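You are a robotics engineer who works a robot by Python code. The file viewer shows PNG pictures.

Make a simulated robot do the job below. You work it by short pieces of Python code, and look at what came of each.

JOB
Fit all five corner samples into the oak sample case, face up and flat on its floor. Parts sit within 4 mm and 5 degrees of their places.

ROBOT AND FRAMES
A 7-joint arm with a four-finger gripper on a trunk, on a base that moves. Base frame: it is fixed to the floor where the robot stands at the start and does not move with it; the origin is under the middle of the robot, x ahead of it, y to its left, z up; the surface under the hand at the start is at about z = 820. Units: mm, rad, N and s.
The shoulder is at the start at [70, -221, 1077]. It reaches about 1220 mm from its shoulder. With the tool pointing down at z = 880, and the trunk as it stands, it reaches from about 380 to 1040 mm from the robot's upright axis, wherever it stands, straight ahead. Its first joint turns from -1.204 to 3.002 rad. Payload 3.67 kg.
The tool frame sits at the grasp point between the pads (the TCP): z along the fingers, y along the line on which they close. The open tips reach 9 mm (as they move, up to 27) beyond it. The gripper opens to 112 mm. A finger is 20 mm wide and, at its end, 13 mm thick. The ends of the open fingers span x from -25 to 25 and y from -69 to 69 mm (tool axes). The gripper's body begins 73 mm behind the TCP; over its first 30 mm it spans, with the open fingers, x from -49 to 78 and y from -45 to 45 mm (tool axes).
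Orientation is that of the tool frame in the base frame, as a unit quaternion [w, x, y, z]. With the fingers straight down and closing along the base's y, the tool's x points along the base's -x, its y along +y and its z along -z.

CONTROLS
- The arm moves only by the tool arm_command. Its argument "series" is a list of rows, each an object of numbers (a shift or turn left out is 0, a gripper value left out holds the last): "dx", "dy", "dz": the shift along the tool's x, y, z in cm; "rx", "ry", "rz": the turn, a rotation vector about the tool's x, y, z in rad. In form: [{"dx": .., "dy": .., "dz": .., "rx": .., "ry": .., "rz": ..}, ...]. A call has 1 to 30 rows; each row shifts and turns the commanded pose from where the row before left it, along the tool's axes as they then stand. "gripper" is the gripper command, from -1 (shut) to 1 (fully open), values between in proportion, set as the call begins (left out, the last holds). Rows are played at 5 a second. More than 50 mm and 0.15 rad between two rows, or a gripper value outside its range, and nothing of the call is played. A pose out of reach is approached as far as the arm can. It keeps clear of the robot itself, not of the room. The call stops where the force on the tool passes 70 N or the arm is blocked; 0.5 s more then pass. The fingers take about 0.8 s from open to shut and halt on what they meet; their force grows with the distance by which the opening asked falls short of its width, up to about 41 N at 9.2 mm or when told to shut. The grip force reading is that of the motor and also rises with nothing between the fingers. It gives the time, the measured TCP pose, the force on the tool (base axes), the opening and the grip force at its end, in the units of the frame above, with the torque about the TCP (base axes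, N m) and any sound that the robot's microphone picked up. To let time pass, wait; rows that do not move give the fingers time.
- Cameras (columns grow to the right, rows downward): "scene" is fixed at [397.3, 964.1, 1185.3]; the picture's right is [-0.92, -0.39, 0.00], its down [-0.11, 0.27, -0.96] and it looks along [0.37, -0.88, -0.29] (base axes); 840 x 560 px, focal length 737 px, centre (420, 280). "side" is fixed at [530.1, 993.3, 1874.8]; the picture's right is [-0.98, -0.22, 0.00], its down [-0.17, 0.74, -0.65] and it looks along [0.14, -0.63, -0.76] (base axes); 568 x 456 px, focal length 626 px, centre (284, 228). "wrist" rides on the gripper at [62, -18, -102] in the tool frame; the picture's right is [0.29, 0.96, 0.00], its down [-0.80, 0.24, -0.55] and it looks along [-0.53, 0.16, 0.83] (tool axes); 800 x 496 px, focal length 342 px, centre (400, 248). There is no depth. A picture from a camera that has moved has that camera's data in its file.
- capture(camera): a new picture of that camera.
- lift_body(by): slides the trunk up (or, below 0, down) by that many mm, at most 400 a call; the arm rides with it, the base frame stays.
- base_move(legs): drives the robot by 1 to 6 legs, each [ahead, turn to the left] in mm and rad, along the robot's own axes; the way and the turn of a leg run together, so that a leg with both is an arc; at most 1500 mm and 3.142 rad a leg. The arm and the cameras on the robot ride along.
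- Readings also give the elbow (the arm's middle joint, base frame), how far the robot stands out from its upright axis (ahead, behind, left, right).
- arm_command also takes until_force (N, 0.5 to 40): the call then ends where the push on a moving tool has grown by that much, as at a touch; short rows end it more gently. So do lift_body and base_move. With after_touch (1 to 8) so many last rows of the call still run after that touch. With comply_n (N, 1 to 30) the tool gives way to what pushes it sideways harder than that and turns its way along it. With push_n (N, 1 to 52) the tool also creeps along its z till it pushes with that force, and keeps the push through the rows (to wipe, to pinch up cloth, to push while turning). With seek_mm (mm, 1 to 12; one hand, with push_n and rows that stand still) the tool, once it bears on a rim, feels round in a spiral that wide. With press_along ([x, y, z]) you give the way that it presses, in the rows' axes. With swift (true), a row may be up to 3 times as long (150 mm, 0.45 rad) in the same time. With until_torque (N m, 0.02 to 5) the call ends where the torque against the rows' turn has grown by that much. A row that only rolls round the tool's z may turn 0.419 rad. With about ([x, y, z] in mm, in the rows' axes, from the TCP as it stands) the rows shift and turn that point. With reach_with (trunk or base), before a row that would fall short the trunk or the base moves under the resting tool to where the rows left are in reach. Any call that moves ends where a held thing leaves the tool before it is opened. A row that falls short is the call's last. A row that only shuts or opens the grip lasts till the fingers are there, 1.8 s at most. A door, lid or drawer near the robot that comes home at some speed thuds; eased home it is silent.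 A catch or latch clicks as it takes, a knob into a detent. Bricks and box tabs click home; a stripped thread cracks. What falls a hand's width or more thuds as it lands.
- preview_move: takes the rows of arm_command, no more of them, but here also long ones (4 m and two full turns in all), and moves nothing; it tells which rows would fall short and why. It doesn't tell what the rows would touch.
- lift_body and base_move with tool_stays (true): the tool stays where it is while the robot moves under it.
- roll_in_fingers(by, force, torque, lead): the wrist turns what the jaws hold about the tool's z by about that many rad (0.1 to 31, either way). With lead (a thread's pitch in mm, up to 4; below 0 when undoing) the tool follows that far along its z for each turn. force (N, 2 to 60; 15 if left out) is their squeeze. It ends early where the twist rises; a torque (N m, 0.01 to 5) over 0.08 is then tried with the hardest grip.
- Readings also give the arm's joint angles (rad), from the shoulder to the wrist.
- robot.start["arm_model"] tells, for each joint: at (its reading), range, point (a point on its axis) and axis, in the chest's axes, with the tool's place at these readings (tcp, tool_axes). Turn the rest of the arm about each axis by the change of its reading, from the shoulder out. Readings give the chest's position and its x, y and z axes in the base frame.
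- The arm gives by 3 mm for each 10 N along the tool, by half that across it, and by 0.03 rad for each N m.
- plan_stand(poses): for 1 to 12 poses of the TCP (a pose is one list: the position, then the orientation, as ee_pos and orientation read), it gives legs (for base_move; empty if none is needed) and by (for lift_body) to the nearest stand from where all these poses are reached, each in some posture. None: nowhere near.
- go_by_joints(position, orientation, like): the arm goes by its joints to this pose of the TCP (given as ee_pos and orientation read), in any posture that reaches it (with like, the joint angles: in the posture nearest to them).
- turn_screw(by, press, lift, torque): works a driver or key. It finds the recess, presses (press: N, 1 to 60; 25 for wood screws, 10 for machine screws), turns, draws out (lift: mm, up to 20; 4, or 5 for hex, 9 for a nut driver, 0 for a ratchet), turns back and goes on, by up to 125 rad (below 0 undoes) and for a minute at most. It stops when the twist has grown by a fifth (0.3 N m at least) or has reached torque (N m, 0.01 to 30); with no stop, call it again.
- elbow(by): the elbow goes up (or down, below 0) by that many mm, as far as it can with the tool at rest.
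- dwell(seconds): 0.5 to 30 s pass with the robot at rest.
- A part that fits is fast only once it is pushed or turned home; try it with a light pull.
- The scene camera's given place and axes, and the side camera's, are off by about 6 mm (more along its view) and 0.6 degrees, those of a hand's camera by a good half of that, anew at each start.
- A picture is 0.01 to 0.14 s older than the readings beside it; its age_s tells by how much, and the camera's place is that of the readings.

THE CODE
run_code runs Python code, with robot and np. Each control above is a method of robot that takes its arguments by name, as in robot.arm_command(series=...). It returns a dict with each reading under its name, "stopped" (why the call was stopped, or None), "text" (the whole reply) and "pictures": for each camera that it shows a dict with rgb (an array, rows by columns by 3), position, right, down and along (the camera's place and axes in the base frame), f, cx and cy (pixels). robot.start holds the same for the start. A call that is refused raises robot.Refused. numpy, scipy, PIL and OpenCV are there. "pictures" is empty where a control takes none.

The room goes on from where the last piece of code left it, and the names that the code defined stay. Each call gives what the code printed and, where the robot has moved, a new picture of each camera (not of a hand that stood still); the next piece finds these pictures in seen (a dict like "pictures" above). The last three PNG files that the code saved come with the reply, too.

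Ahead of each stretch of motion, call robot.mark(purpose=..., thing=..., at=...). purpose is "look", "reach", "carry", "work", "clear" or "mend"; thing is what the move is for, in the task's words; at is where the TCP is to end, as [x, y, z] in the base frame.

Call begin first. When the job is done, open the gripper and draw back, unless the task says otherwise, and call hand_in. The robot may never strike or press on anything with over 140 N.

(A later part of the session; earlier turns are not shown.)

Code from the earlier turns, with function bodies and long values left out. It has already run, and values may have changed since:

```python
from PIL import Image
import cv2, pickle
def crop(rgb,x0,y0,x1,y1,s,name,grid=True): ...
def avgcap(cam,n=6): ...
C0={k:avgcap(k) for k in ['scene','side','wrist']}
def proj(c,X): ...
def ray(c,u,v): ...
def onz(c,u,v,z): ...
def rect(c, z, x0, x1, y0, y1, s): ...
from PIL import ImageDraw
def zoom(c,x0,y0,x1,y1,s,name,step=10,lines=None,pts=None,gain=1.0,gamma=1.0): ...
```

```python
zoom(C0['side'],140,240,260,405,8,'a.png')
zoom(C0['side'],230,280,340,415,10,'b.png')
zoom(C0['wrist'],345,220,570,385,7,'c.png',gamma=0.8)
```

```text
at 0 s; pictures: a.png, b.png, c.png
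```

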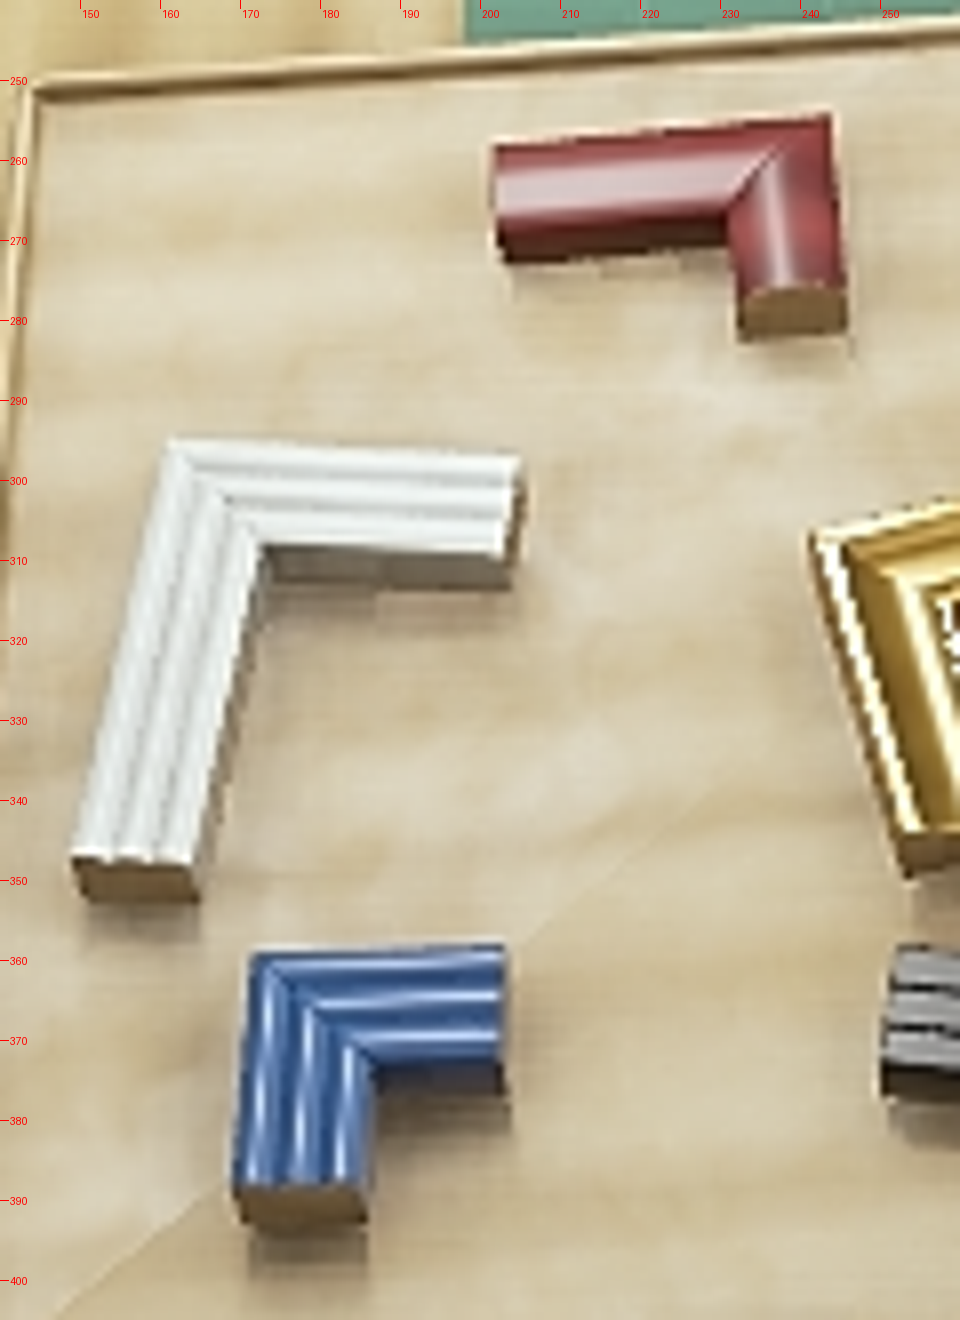

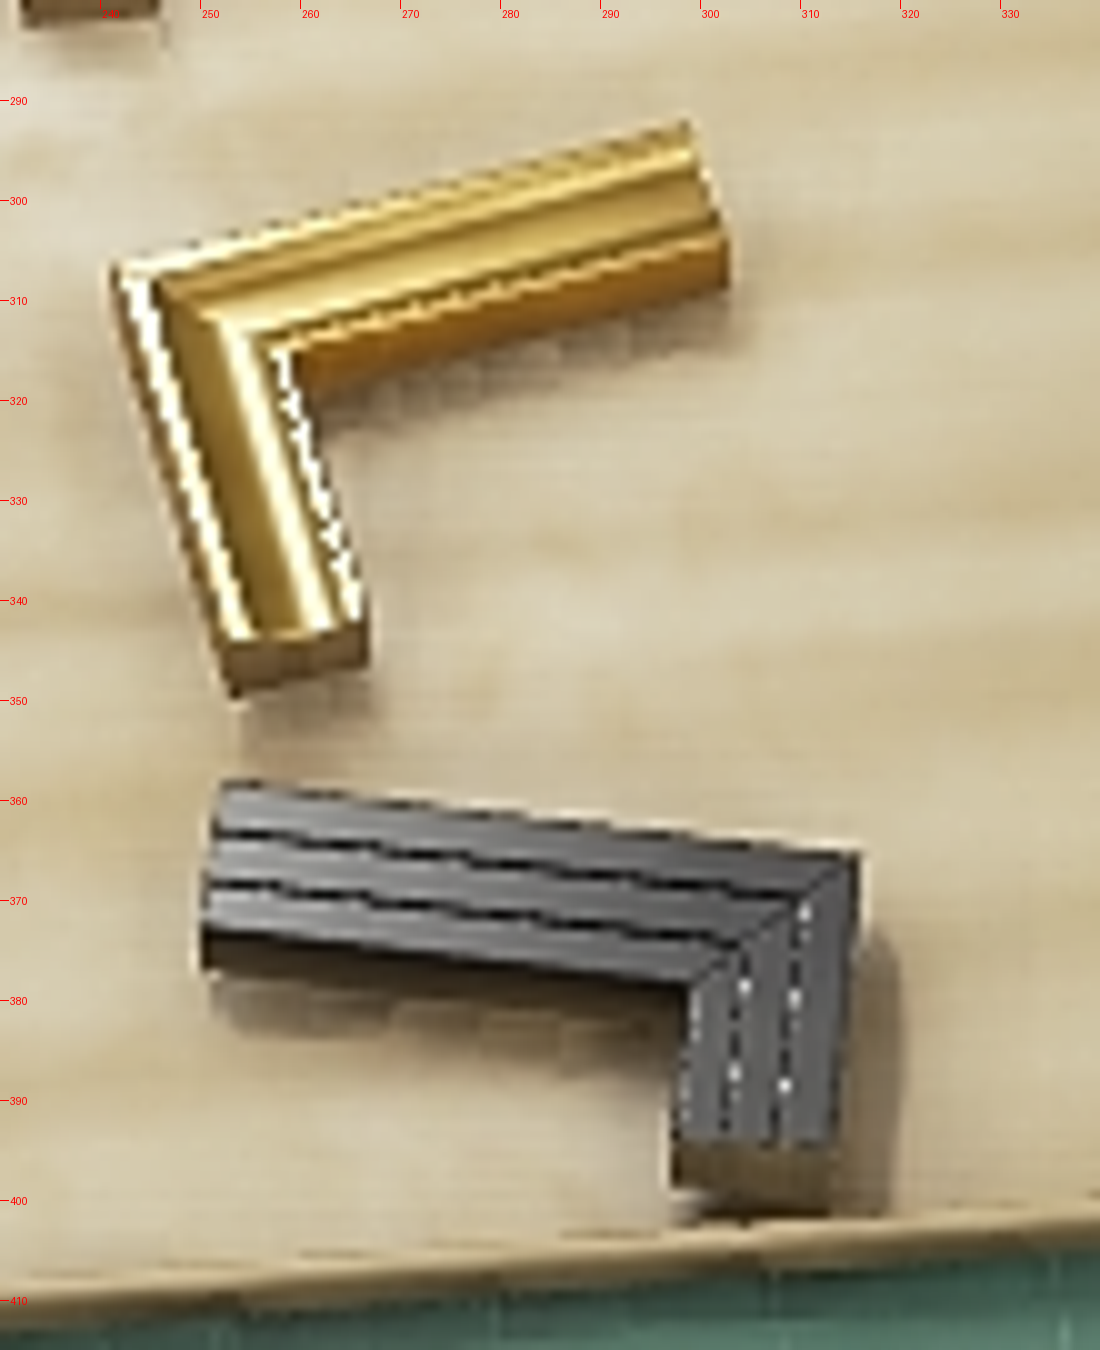

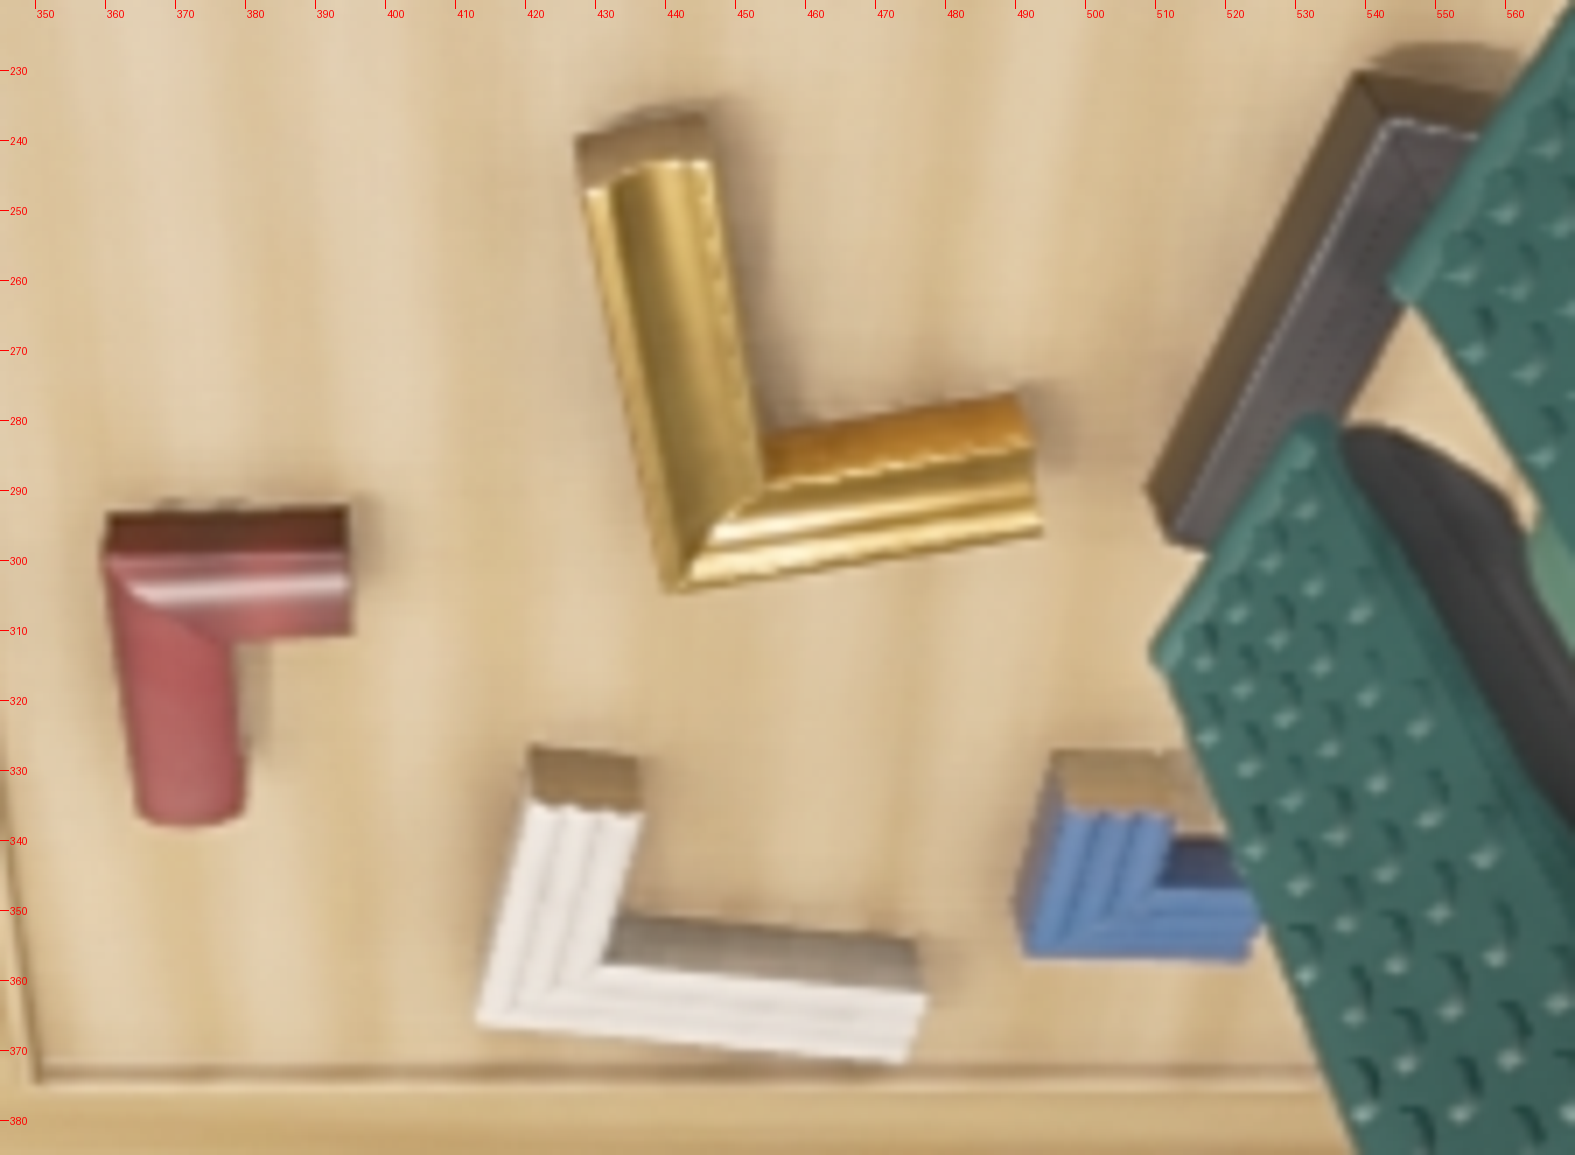

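```python
from scipy.optimize import least_squares
from scipy.spatial.transform import Rotation as Rot
OBS=[]  # (camkey, obj, corner, level, u, v, sigma)
def add(cam,org,s,obj,d,sig=0.5):
    for k,(x,y) in d.items():
        c,l=k.split('_'); OBS.append((cam,obj,c,l,org[0]+x/s,org[1]+y/s,sig))
add('scene',(115,350),9,'white',dict(Ao_b=(155,705),Ao_t=(141,552),Ai_t=(372,582),I_t=(803,252),I_b=(811,392),Bi_t=(1251,310),Bi_b=(1260,449),Bo_b=(1367,358)))
add('scene',(115,350),9,'blue',dict(Ao_t=(110,988),Ao_b=(128,1165),Ai_t=(391,1012),Ai_b=(400,1187),I_t=(538,862),I_b=(547,1020),Bi_t=(817,882),Bi_b=(828,1050),Bo_b=(945,907)))
add('scene',(265,330),8,'red',dict(Ai_t=(114,166),Ai_b=(116,266),I_t=(498,185),Bi_t=(464,260),Bi_b=(467,370),Bo_t=(662,268),Bo_b=(663,377),O_t=(724,122),O_b=(725,222)))
add('scene',(265,330),8,'gold',dict(Ao_t=(436,785),Ai_t=(676,800),Ai_b=(679,925),Bi_t=(1364,540),Bi_b=(1362,663),Bo_t=(1343,437),O_t=(457,465)))
add('scene',(285,430),9,'black',dict(Ao_t=(220,110),Ai_t=(101,280),Ai_b=(108,430),I_t=(958,450),Bi_t=(845,630),Bi_b=(848,795),Bo_t=(1155,648),O_t=(1343,322),O_b=(1340,510)))
add('side',(140,240),8,'white',dict(O_t=(168,438),Ao_t=(70,857),Ao_b=(82,901),Ai_b=(200,905),Ai_t=(192,866),I_t=(261,545),I_b=(272,583),Bi_t=(503,556),Bi_b=(511,591),Bo_t=(524,458)))
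add('side',(140,240),8,'blue',dict(O_t=(251,953),Ao_t=(231,1186),Ao_b=(241,1224),Ai_b=(369,1223),Ai_t=(364,1186),I_t=(371,1062),Bi_t=(502,1060),Bi_b=(506,1094),Bo_t=(506,945)))
add('side',(140,240),8,'red',dict(O_t=(832,114),Ao_t=(493,145),Ai_t=(497,232),Ai_b=(501,264),Bi_b=(739,341),Bo_b=(848,333),Bo_t=(846,292),Bi_t=(735,300)))
add('side',(230,280),10,'gold',dict(O_t=(109,262),Ao_t=(222,648),Ao_b=(231,699),Ai_b=(370,664),Ai_t=(367,620),Bi_b=(730,287),Bi_t=(728,237),Bo_t=(690,119)))
add('side',(230,280),10,'black',dict(O_t=(862,852),Ao_t=(221,779),Ai_t=(200,928),Ai_b=(201,970),I_t=(690,985),Bi_t=(671,1140),Bi_b=(672,1186),Bo_t=(835,1152)))
add('w0',(345,220),7,'red',dict(O_b=(107,513),O_t=(103,553),Bo_b=(348,505),Bo_t=(351,548),Bi_t=(353,635),Ao_t=(136,812),Ai_t=(245,808)))
add('w0',(345,220),7,'gold',dict(Bo_b=(574,135),Bi_b=(705,112),Bo_t=(583,195),Bi_t=(712,163),I_t=(765,486),Ai_b=(1020,392),Ai_t=(1035,447),Ao_t=(1043,534),O_t=(668,596)))
add('w0',(345,220),7,'white',dict(Bo_b=(528,744),Bi_b=(638,757),Bo_t=(527,802),Bi_t=(645,813),I_t=(601,962),Ai_b=(916,939),Ai_t=(928,995),Ao_t=(905,1062),O_t=(475,1024)))
add('w0',(345,220),7,'blue',dict(Bo_b=(1052,749),O_t=(1025,959),Ao_t=(1248,962),Bo_t=(1064,812),Bi_t=(1175,816),I_t=(1153,886)))
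add('w0',(345,220),7,'black',dict(O_b=(1355,70),Ao_b=(1144,488),Ao_t=(1168,540),O_t=(1385,115)))
# case corners: first letter x side (p/m), second y end (p/m); levels ot, ob, it, if
add('scene',(410,265),9,'case',dict(pp_ot=(116,475),mp_ot=(1134,545),mm_ot=(1143,122),pm_ot=(295,80),pp_ob=(110,672),mp_ob=(1127,738),pp_it=(207,447),mp_it=(1046,505),mm_it=(1067,140),pm_it=(352,100),pm_if=(360,168),mm_if=(1052,207)))
add('side',(260,140),10,'case',dict(pp_ot=(161,791),mp_ot=(843,771),mm_ot=(764,124),pm_ot=(143,143),pp_ob=(167,882),mp_ob=(838,866),pp_it=(217,746),mp_it=(782,729),mm_it=(716,158),pm_it=(197,172),pm_if=(205,210),mm_if=(708,197)))
add('w0',(220,135),8,'case',dict(mp_ot=(523,301),pp_ot=(636,1058),mp_ob=(570,231),pp_ob=(673,962),mp_it=(453,372),pp_it=(561,1005),pp_if=(548,962)))
CELLS=dict(white=(4,3),gold=(3,4),red=(3,2),black=(4,2),blue=(2,2))
CAMS={'scene':C0['scene'],'side':C0['side'],'w0':C0['wrist']}
par={}
def px2xy(px,py): return 1050-py/1.6,550-px/1.6
for n,(px,py,th) in dict(white=(315,200,98),gold=(328,462,120),red=(530,415,18),black=(178,728,5),blue=(105,310,104)).items():
    x,y=px2xy(px,py); par[n+'.x']=x;par[n+'.y']=y;par[n+'.th']=np.radians(th);par[n+'.h']=18
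    par[n+'.LA']=CELLS[n][0]*30-2;par[n+'.LB']=CELLS[n][1]*30-2;par[n+'.w']=28
x,y=px2xy(900,560)
par.update({'case.x':x,'case.y':y,'case.th':np.radians(15),'case.ox':75,'case.oy':105,'case.ix':62,'case.iy':92,'case.fx':61,'case.fy':91,'case.zt':852,'case.zf':840,'case.zb':820,'tray.z':825})
for c in ['scene','side','wrist']:
    for k in ['tx','ty','tz','rx','ry','rz']: par[f'{c}.{k}']=0.
def corr(c,p,kind):
    R=np.stack([c['right'],c['down'],c['along']],1)
    U,_,Vt=np.linalg.svd(R);R=U@Vt
    t=np.array([p[f'{kind}.t{k}'] for k in 'xyz']);r=np.array([p[f'{kind}.r{k}'] for k in 'xyz'])
    R2=R@Rot.from_rotvec(r).as_matrix()
    o=dict(c);o['position']=c['position']+R@t;o['right'],o['down'],o['along']=R2.T
    return o
def kind(k): return 'scene' if k.startswith('scene') else 'side' if k.startswith('side') else 'wrist'
def R2(t): return np.array([[np.cos(t),-np.sin(t)],[np.sin(t),np.cos(t)]])
def mpt(p,obj,c,l):
    if obj=='case':
        s=np.array([1 if c[0]=='p' else -1,1 if c[1]=='p' else -1])
        e={'ot':'o','ob':'o','it':'i','if':'f'}[l]
        q=s*np.array([p[f'case.{e}x'],p[f'case.{e}y']]); z={'ot':p['case.zt'],'it':p['case.zt'],'ob':p['case.zb'],'if':p['case.zf']}[l]
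    else:
        LA,LB,w=p[obj+'.LA'],p[obj+'.LB'],p[obj+'.w']
        q=np.array(dict(O=(0,0),Ao=(LA,0),Ai=(LA,w),I=(w,w),Bi=(w,LB),Bo=(0,LB))[c]); z=p['tray.z']+(p[obj+'.h'] if l=='t' else 0)
    return np.r_[np.array([p[obj+'.x'],p[obj+'.y']])+R2(p[obj+'.th'])@q,z]
def solve(par,verbose=True):
    keys=list(par)
    def res(v):
        p=dict(zip(keys,v)); cs={k:corr(c,p,kind(k)) for k,c in CAMS.items()}; r=[]
        for cam,obj,c,l,u,vv,sig in OBS: r+=list((proj(cs[cam],mpt(p,obj,c,l))-(u,vv))/sig)
        for c,st,sr in [('scene',4,0.007),('side',4,0.007),('wrist',2.2,0.004)]:
            r+=[p[f'{c}.tx']/st,p[f'{c}.ty']/st,p[f'{c}.tz']/st/1.5]+[p[f'{c}.r{k}']/sr for k in 'xyz']
        return np.array(r)
    s=least_squares(res,[par[k] for k in keys],loss='soft_l1',x_scale='jac')
    cov=np.linalg.pinv(s.jac.T@s.jac)
    p=dict(zip(keys,s.x))
    if verbose:
        print('rms',np.sqrt(np.mean(s.fun**2)))
        last=None
        for k,v,e in zip(keys,s.x,np.sqrt(np.diag(cov))):
            o,f=k.split('.')
            if o!=last: print('\n'+o,end=': ');last=o
            if f in('th','rx','ry','rz'): v,e=np.degrees(v),np.degrees(e)
            print(f'{f}={v:.2f}±{e:.2f}',end=' ')
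    return p
par=solve(par)
```

```text
rms 0.8477017077068645

white: x=929.51±3.74 y=356.48±2.79 th=98.76±0.29 h=18.69±0.34 LA=118.13±0.78 LB=87.96±0.69 w=28.67±0.41 
gold: x=767.28±3.00 y=349.92±2.56 th=118.73±0.31 h=19.05±0.46 LA=88.55±0.81 LB=117.43±0.76 w=27.92±0.40 
red: x=795.66±3.28 y=221.58±2.77 th=18.54±0.39 h=16.07±0.41 LA=87.72±0.68 LB=57.70±0.69 w=28.35±0.41 
black: x=600.97±2.48 y=444.55±2.37 th=5.27±0.33 h=18.92±0.71 LA=117.42±0.78 LB=58.63±0.73 w=28.52±0.36 
blue: x=862.21±3.37 y=487.26±2.73 th=104.68±0.46 h=18.70±0.36 LA=58.72±0.57 LB=57.94±0.53 w=28.45±0.38 
case: x=703.29±3.27 y=1.70±3.44 th=14.22±0.21 ox=73.94±0.49 oy=103.91±0.87 ix=61.64±0.45 iy=91.58±0.80 fx=59.72±0.55 fy=87.26±1.00 zt=858.71±3.97 zf=848.69±4.03 zb=827.86±4.13 
tray: z=832.29±3.91 
scene: tx=-0.18±2.65 ty=-3.20±3.17 tz=-2.08±3.59 rx=0.08±0.09 ry=-0.16±0.18 rz=-0.89±0.11 
side: tx=-1.52±3.32 ty=0.38±3.41 tz=0.99±4.93 rx=0.12±0.16 ry=-0.19±0.17 rz=0.46±0.19 
wrist: tx=-0.01±2.14 ty=-0.79±2.20 tz=0.58±2.80 rx=-0.03±0.15 ry=-0.03±0.18 rz=-0.06±0.16
at 0 s; pictures: none, as the robot has not moved
```

```python
import itertools
DIRS=[(1,0),(0,1),(-1,0),(0,-1)]
def cells(n,i,j,k):
    a,b=CELLS[n];A=DIRS[k];B=DIRS[(k+1)%4]
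    return frozenset([(i+A[0]*t,j+A[1]*t) for t in range(a)]+[(i+B[0]*t,j+B[1]*t) for t in range(b)])
ALL={(i,j) for i in range(4) for j in range(6)}
opts={n:[(i,j,k,cells(n,i,j,k)) for i in range(4) for j in range(6) for k in range(4) if cells(n,i,j,k)<=ALL] for n in CELLS}
sols=[]
def rec(ns,used,cur):
    if not ns: sols.append(dict(cur));return
    for o in opts[ns[0]]:
        if not(o[3]&used): rec(ns[1:],used|o[3],cur+[(ns[0],o)])
rec(list(CELLS),frozenset(),[])
L=dict(white='W',gold='G',red='R',black='K',blue='B')
for si,s in enumerate(sols):
    print('sol',si,{n:(o[:3],round((np.degrees(par['case.th']-par[n+'.th'])+90*o[2]+180)%360-180)) for n,o in s.items()})
    for i in range(3,-1,-1):
        print('  ',' '.join([L[n] for j in range(5,-1,-1) for n,o in s.items() if (i,j) in o[3]]))
```

```text
sol 0 {'white': ((0, 5, 3), -175), 'gold': ((3, 0, 1), -15), 'red': ((2, 3, 3), -94), 'black': ((1, 1, 1), 99), 'blue': ((3, 4, 1), 0)}
   B B R G G G
   W B R R R G
   W K K K K G
   W W W W K G
sol 1 {'white': ((3, 0, 1), 5), 'gold': ((0, 5, 3), 165), 'red': ((1, 2, 1), 86), 'black': ((2, 4, 3), -81), 'blue': ((0, 1, 3), 180)}
   G K W W W W
   G K K K K W
   G R R R B W
   G G G R B B
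at 0 s; pictures: none, as the robot has not moved
```

```python
SOL=sols[0]
def Rq(q): return Rot.from_quat([q[1],q[2],q[3],q[0]]).as_matrix()
def Ryaw(deg): return Rot.from_euler('z',deg,degrees=True).as_matrix()@np.diag([-1.,1,-1])
def yaw_of(R): return np.degrees(np.arctan2(-R[1,0],-R[0,0]))
def gcmd(mm): return mm/56-1
ST={'p':np.array(robot.start['ee_pos'],float),'R':Rq(robot.start['orientation']),'yaw':0.0}
LOG=[]
def rows_from(poses,p=None,R=None):
    p=ST['p'] if p is None else p; R=ST['R'] if R is None else R; rows=[]
    for q,Q in poses:
        d=R.T@(q-p)/10; r=Rot.from_matrix(R.T@Q).as_rotvec()
        rows.append(dict(dx=d[0],dy=d[1],dz=d[2],rx=r[0],ry=r[1],rz=r[2])); p,R=q,Q
    return [{k:float(v) for k,v in r.items()} for r in rows]
def path(wps,vmax=42,wmax=0.14,acc=14,smooth=0):
    # wps: list of (x,y,z,yaw); starts at the commanded pose; corners rounded over 'smooth' mm
    W=np.array([[*ST['p'],ST['yaw']]]+[list(w) for w in wps],float)
    k=vmax/np.degrees(wmax)
    def seglen(D): return np.maximum(np.linalg.norm(D[:,:3],axis=1),np.abs(D[:,3])*k)
    s=np.r_[0,np.cumsum(seglen(np.diff(W,axis=0))+1e-6)]
    t=np.linspace(0,s[-1],max(int(s[-1]*2),50)); D=np.stack([np.interp(t,s,W[:,i]) for i in range(4)],1)
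    if smooth:
        n=min(int(smooth/(t[1]-t[0])),len(t)-1); E=np.r_[2*D[0]-D[n:0:-1],D,2*D[-1]-D[-2:-n-2:-1]]
        w=np.hanning(2*n+1);w/=w.sum(); D=np.stack([np.convolve(E[:,i],w,'valid') for i in range(4)],1)
    s=np.r_[0,np.cumsum(seglen(np.diff(D,axis=0)))]
    for N in range(1,60):
        v=np.minimum(np.minimum((np.arange(N)+.7)*acc,(N-np.arange(N)-.5)*acc),vmax)
        if v.sum()>=s[-1]: break
    u=np.cumsum(v)/v.sum()*s[-1]
    Pp=np.stack([np.interp(u,s,D[:,i]) for i in range(4)],1); Pp[-1]=W[-1]
    return Pp
def show(r):
    R=Rq(r['orientation'])
    print('stopped',r['stopped'],'t',r['time'],'pos',r['ee_pos'],'yaw %.2f'%yaw_of(R),'tilt',np.round(np.degrees(R[:2,2]),2),'| cmd',np.round(ST['p'],1),round(ST['yaw'],2))
    print('  F',r['ft_force'],'T',r['torque'],'open',r['opening'],'grip',r['finger_force'],'q',r['joint angles'],'elbow',r['elbow'])
def move(wps,grip=None,hold=0,pk={},**kw):
    Pp=path(wps,**pk); poses=[(q[:3],Ryaw(q[3])) for q in Pp]; poses+= [poses[-1]]*hold
    rows=rows_from(poses); assert len(rows)<=30,len(rows)
    if grip is not None: kw['gripper']=grip
    r=robot.arm_command(series=rows,**kw); LOG.append(r)
    ST['p'],ST['R'],ST['yaw']=poses[-1][0].copy(),poses[-1][1],Pp[-1,3]
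    if r['stopped']:
        ST['p']=np.array(r['ee_pos'],float);ST['R']=Rq(r['orientation']);y=yaw_of(ST['R']);ST['yaw']=y+360*round((ST['yaw']-y)/360)
    show(r); return r
def ploc(n,a,b,p=None):
    p=p or par; return np.array([p[n+'.x'],p[n+'.y']])+R2(p[n+'.th'])@np.array([a,b])
def cloc(u,v,p=None):
    p=p or par; return np.array([p['case.x'],p['case.y']])+R2(p['case.th'])@np.array([u-60,v-90])
tour=[(*ploc('gold',14.2,62),940,28.7),(*ploc('gold',14.2,62),870,28.7),(*cloc(57,15),900,14.2),(*ploc('white',14.2,60),870,8.8),(800,200,930,-80),(*cloc(60,165),900,-166),(*ploc('blue',29,14.2),870,-165.3),(*cloc(105,150),900,-166),(*ploc('red',14.2,29),870,-161.5),(*cloc(90,105),900,-255.8),(*ploc('black',62,14.2),870,-174.7),(*cloc(45,93),900,-75.8)]
print(np.round(tour,1))
for j in range(1,len(tour)+1):
    pass
r=robot.preview_move(series=rows_from([(np.array(t[:3]),Ryaw(t[3])) for t in tour])); print(r['text'])
```

```text
[[ 7.061e+02  3.326e+02  9.400e+02  2.870e+01]
 [ 7.061e+02  3.326e+02  8.700e+02  2.870e+01]
 [ 7.188e+02 -7.170e+01  9.000e+02  1.420e+01]
 [ 8.680e+02  3.614e+02  8.700e+02  8.800e+00]
 [ 8.000e+02  2.000e+02  9.300e+02 -8.000e+01]
 [ 6.849e+02  7.440e+01  9.000e+02 -1.660e+02]
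 [ 8.411e+02  5.117e+02  8.700e+02 -1.653e+02]
 [ 7.322e+02  7.090e+01  9.000e+02 -1.660e+02]
 [ 7.999e+02  2.536e+02  8.700e+02 -1.615e+02]
 [ 7.287e+02  2.360e+01  9.000e+02 -2.558e+02]
 [ 6.614e+02  4.644e+02  8.700e+02 -1.747e+02]
 [ 6.880e+02  9.000e-01  9.000e+02 -7.580e+01]]
would fall short: row 7, 8 (row 7: joint 2 at its end (1 is at the shoulder); short by 103.0 mm and 0.0 rad; another posture of the arm reaches the last pose; with reach_with the robot looks for a place from which the rows are in reach)
at 0 s; pictures: scene, wrist, side
```

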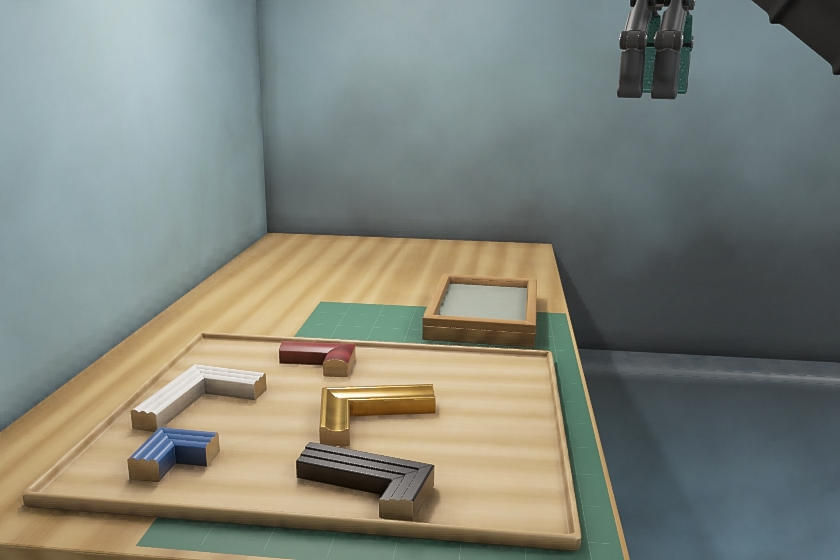

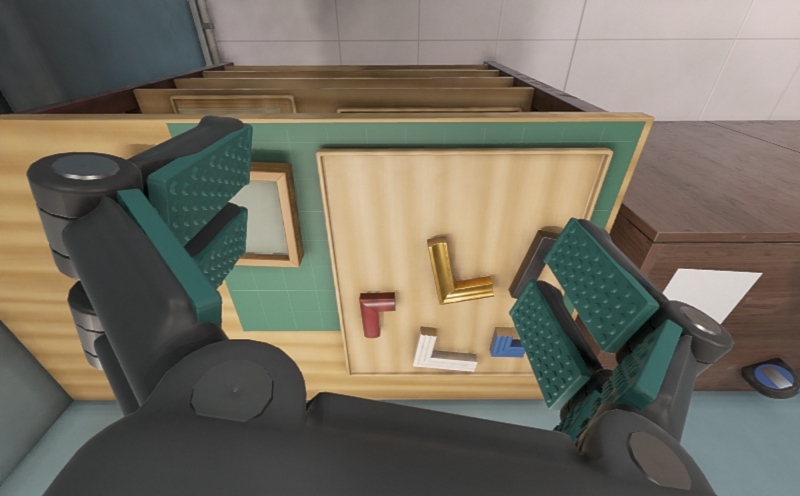

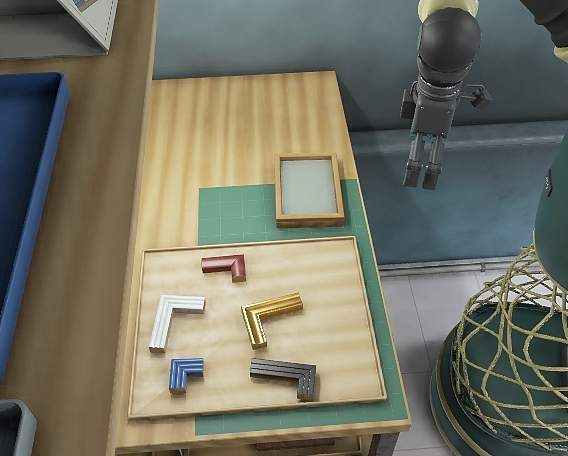

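```python
def quat(R): q=Rot.from_matrix(R).as_quat(); return [float(q[3]),float(q[0]),float(q[1]),float(q[2])]
poses=[[float(a) for a in t[:3]]+quat(Ryaw(t[3])) for t in tour]
poses[0]=[841,512,950]+quat(Ryaw(-165))
r=robot.plan_stand(poses=poses); print(r['text'])
# table edges
cs={k:corr(c,par,kind(k)) for k,c in CAMS.items()}
for nm,c,uv in [('front near',cs['side'],(411,424)),('front far',cs['side'],(335,70)),('back far',cs['scene'],(268,233)),('back near',cs['scene'],(0,432)),('wfront',cs['w0'],(654,117)),('wfront2',cs['w0'],(0,120))]:
    X=onz(c,*uv,827); print(nm,X.round(), round(X[0]*.965+X[1]*.264))
```

```text
legs: [[0.0, 0.588], [270.4, 0.0], [0.0, -0.588]]
by: 0.0
front near [422. 507. 827.] 541
front far [ 720. -487.  827.] 566
back far [1282. -302.  827.] 1157
back near [1031.  526.  827.] 1134
wfront [419. 503. 827.] 537
wfront2 [ 654. -267.  827.] 560
at 0 s; pictures: scene, wrist, side
```

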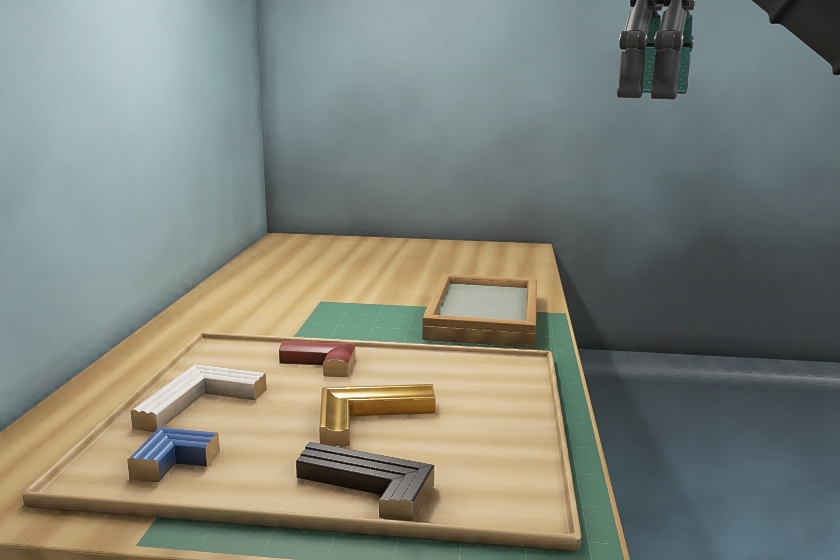

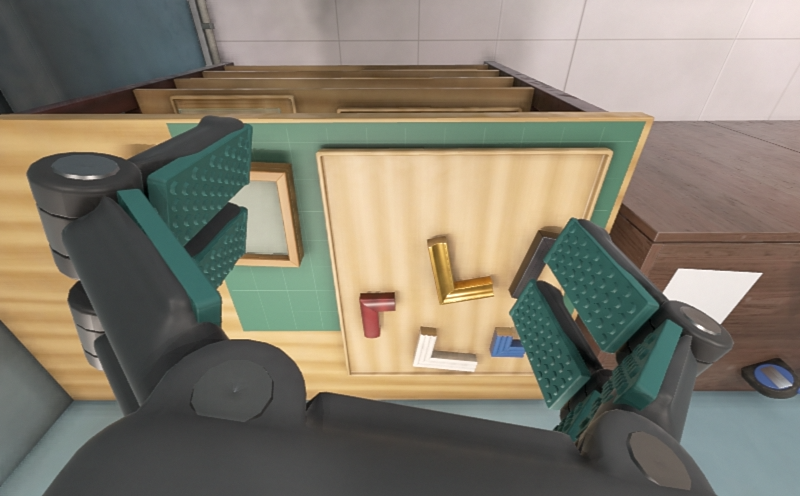

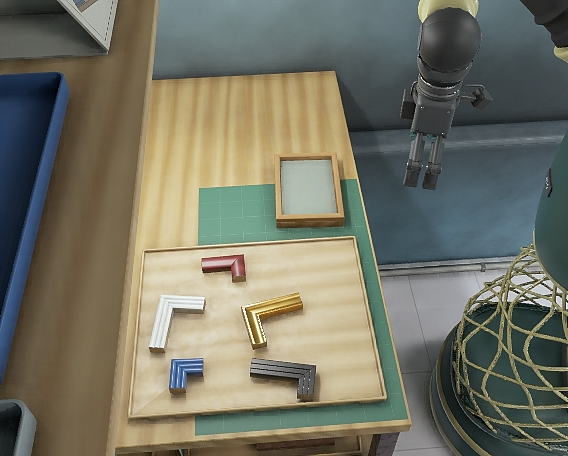

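```python
def arc_end(d,b): return (np.array([d/b*np.sin(b),d/b*(1-np.cos(b))]))
for d,b in [(100,0.35),(120,0.4),(120,0.5),(60,0.5)]:
    e=arc_end(d,b)
    T=[]
    for t in tour:
        q=R2(-b)@(np.array(t[:2])-e); T.append((np.r_[q,t[2]],Ryaw(t[3]-np.degrees(b))))
    r=robot.preview_move(series=rows_from(T)); print(d,b,e.round(),r['text'][:400])
print(r.keys())
```

```text
100 0.35 [98. 17.] every row is in reach
120 0.4 [117.  24.] every row is in reach
120 0.5 [115.  29.] every row is in reach
60 0.5 [58. 15.] every row is in reach
dict_keys(['stopped', 'text', 'every row is in reach', 'pictures'])
at 0 s; pictures: scene, wrist, side
```

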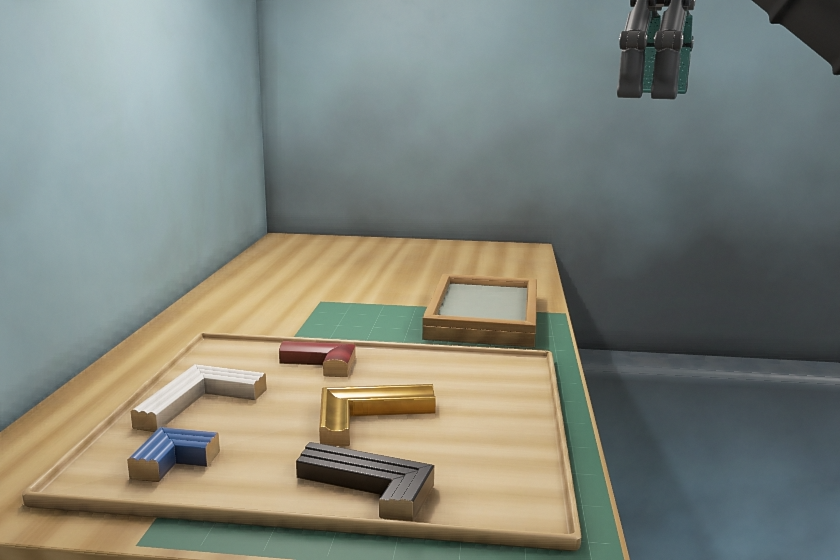

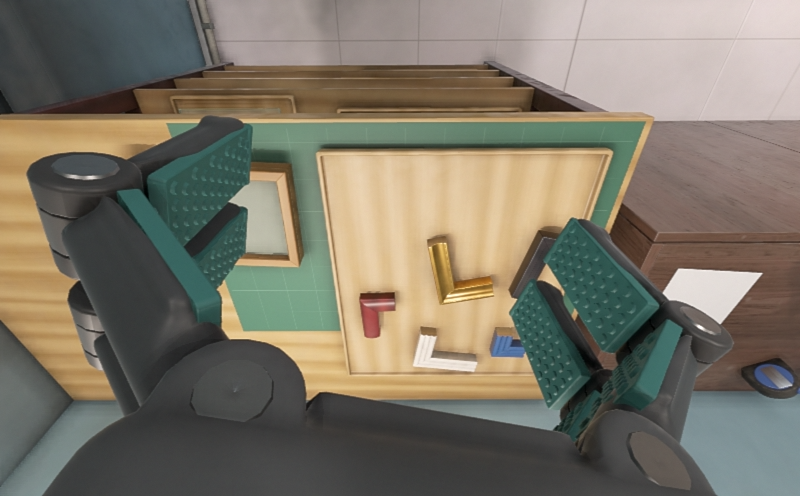

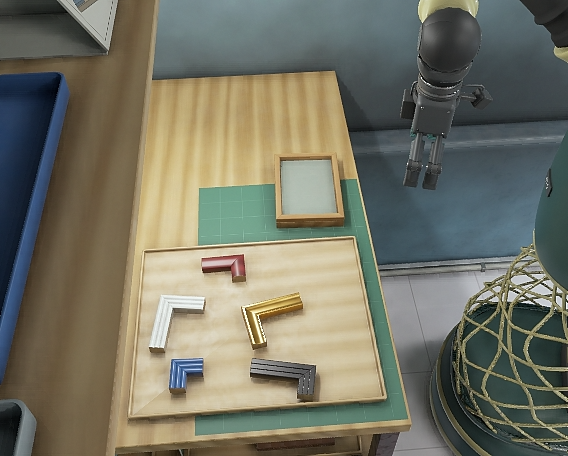

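```python
g=ploc('gold',14.2,62)
robot.mark(purpose='reach',thing='gold corner sample',at=[float(g[0]),float(g[1]),865.])
r=robot.base_move(legs=[[110,0.42]]); print(r['text'])
def sync(r):
    ST['p']=np.array(r['ee_pos'],float);ST['R']=Rq(r['orientation']);y=yaw_of(ST['R']);ST['yaw']=y+360*round((ST['yaw']-y)/360)
sync(r); show(r)
CAMS['w1']=avgcap('wrist',3); POSE={'w0':robot.start,'w1':r}
```

```text
time: 2.2
ee_pos: [454.1, 399.6, 1161.1]
orientation: [0.0, -0.216, 0.976, 0.001]
ft_force: [1.1, -0.3, 0.1]
torque: [-0.02, 0.02, 0.0]
opening: 112.0
finger_force: 0.1
joint angles: [2.224, 0.192, 1.569, 1.866, 2.22, 1.506, -1.491]
elbow: [666.7, -31.0, 1389.1]
trunk travel left (down, up): [-525.0, 315.0]
robot x, y, heading: [107.6, 25.8, 0.436]
stands out: [571.0, 280.0, 300.0, 350.0]
chest position: [108.4, 24.2, 1075.4]
chest axes: [[0.9065, 0.4222, -0.0001], [-0.4222, 0.9065, 0.0004], [0.0003, -0.0003, 1.0]]
stopped None t 2.2 pos [454.1, 399.6, 1161.1] yaw 24.96 tilt [-0.02  0.11] | cmd [ 454.1  399.6 1161.1] 24.96
  F [1.1, -0.3, 0.1] T [-0.02, 0.02, 0.0] open 112.0 grip 0.1 q [2.224, 0.192, 1.569, 1.866, 2.22, 1.506, -1.491] elbow [666.7, -31.0, 1389.1]
at 2 s; pictures: scene, wrist, side
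```

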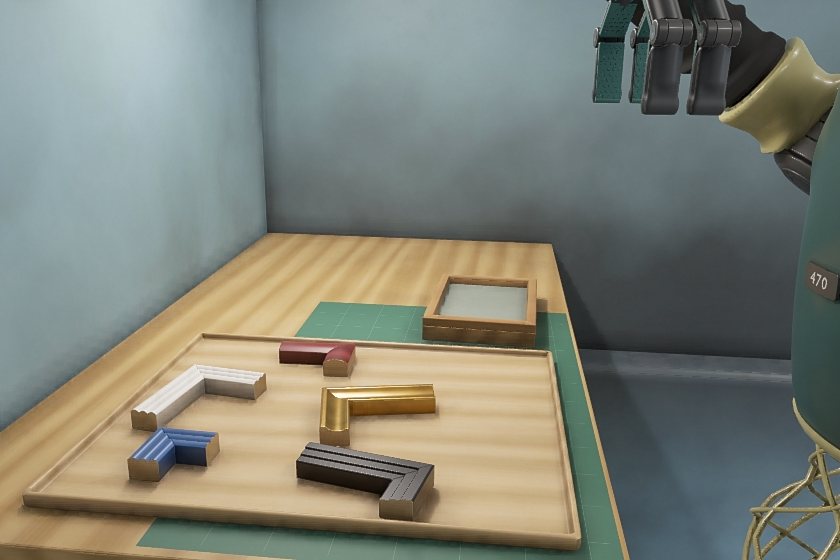

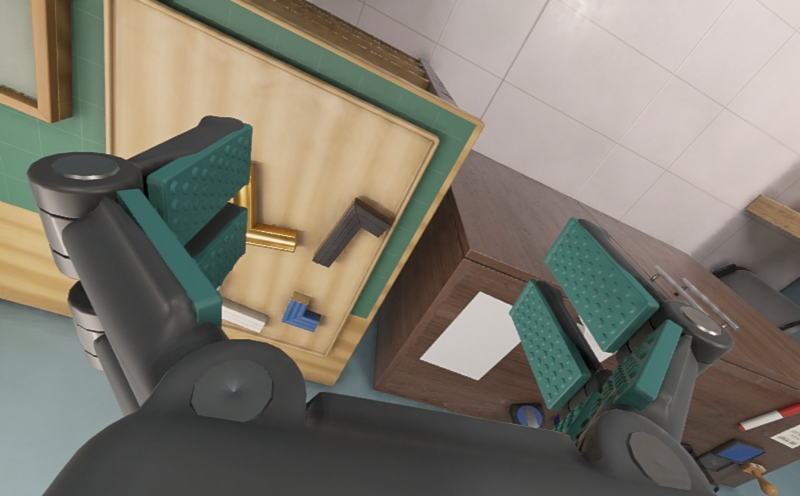

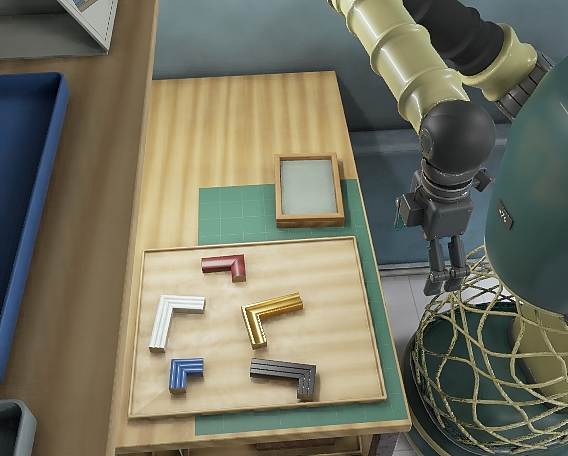

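```python
def snap(key,r,others=True):
    CAMS[key]=avgcap('wrist',3); POSE[key]=r
    if others:
        EXT[key]={k:avgcap(k,3) for k in['scene','side']}
EXT={}
r=move([(g[0]-25,g[1]+7,985,28.7),(g[0],g[1],925,28.7)],grip=gcmd(52),pk=dict(smooth=40))
snap('w2',r)
print({k:v for k,v in CAMS['w2'].items() if k!='rgb'})
```

```text
stopped None t 4.9 pos [707.1, 333.0, 925.5] yaw 28.60 tilt [0.08 0.14] | cmd [706.1 332.6 925. ] 28.7
  F [0.2, 0.1, -0.4] T [0.01, -0.01, 0.01] open 52.2 grip 0.0 q [1.92, 0.463, 1.29, 1.862, 1.84, 1.372, -1.878] elbow [761.1, -139.8, 1233.0]
{'position': array([ 662.8,  287. , 1030.3]), 'right': array([-7.106e-01,  7.036e-01,  7.000e-04]), 'down': array([0.5851, 0.5903, 0.5561]), 'along': array([ 0.3907,  0.3956, -0.8312]), 'f': 341.5, 'cx': 400.0, 'cy': 248.0, 'age_s': 0.134, 'std': np.float64(8.013189858670888)}
at 5 s; pictures: scene, wrist, side
```

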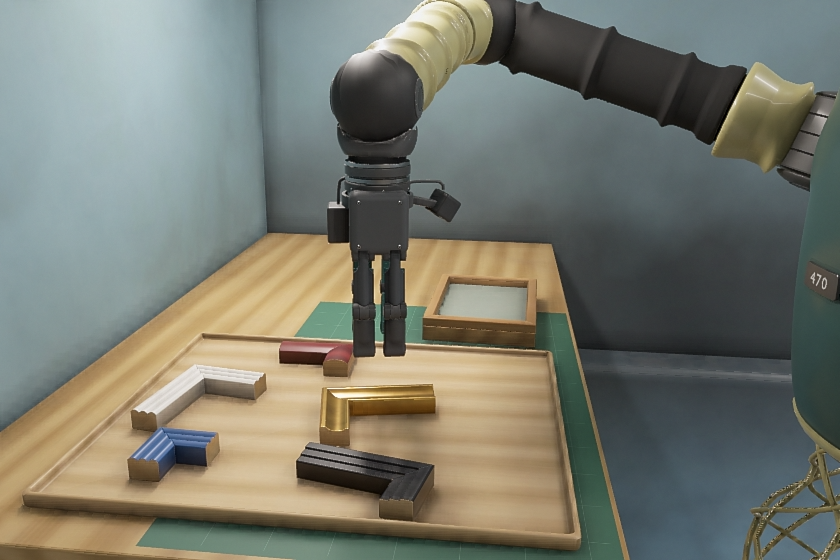

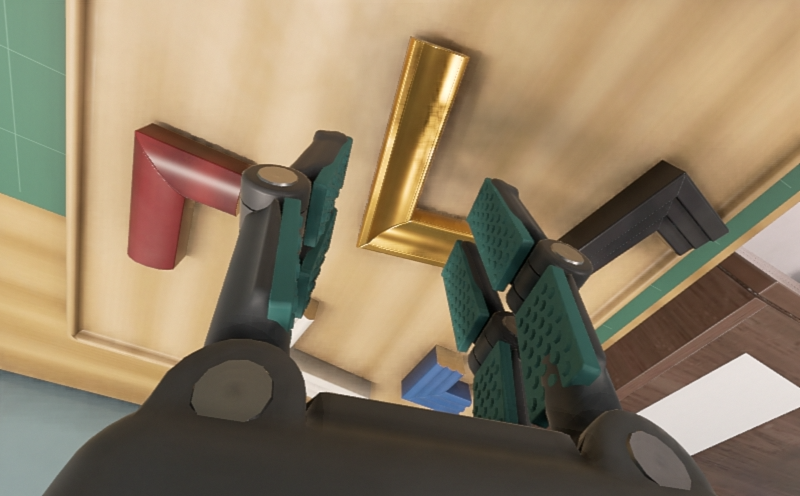

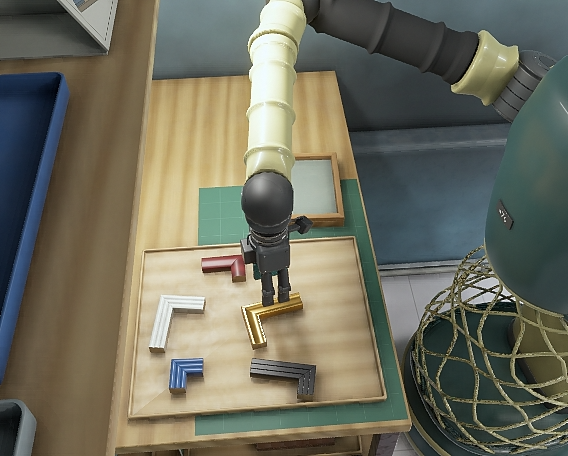

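```python
def outline(p,n,l): return np.array([mpt(p,n,c,l) for c in ['O','Ao','Ai','I','Bi','Bo','O']])
def overlay(c,p,names):
    Ls=[]
    for n in names:
        if n=='case':
            for l in ['ot','it','if']: Ls.append(proj(c,np.array([mpt(p,n,k,l) for k in['pp','pm','mm','mp','pp']])))
        else:
            for l in 'tb': Ls.append(proj(c,outline(p,n,l)))
    return Ls
def cam(key,p=None): return corr(CAMS[key],p or par,kind(key))
zoom(CAMS['w2'],290,20,550,300,5,'a.png',gamma=0.8)
zoom(CAMS['w2'],110,110,360,340,6,'b.png',gamma=0.7)
zoom(CAMS['w2'],430,140,740,420,5,'c.png',gamma=0.55)
```

```text
at 5 s; pictures: a.png, b.png, c.png
```

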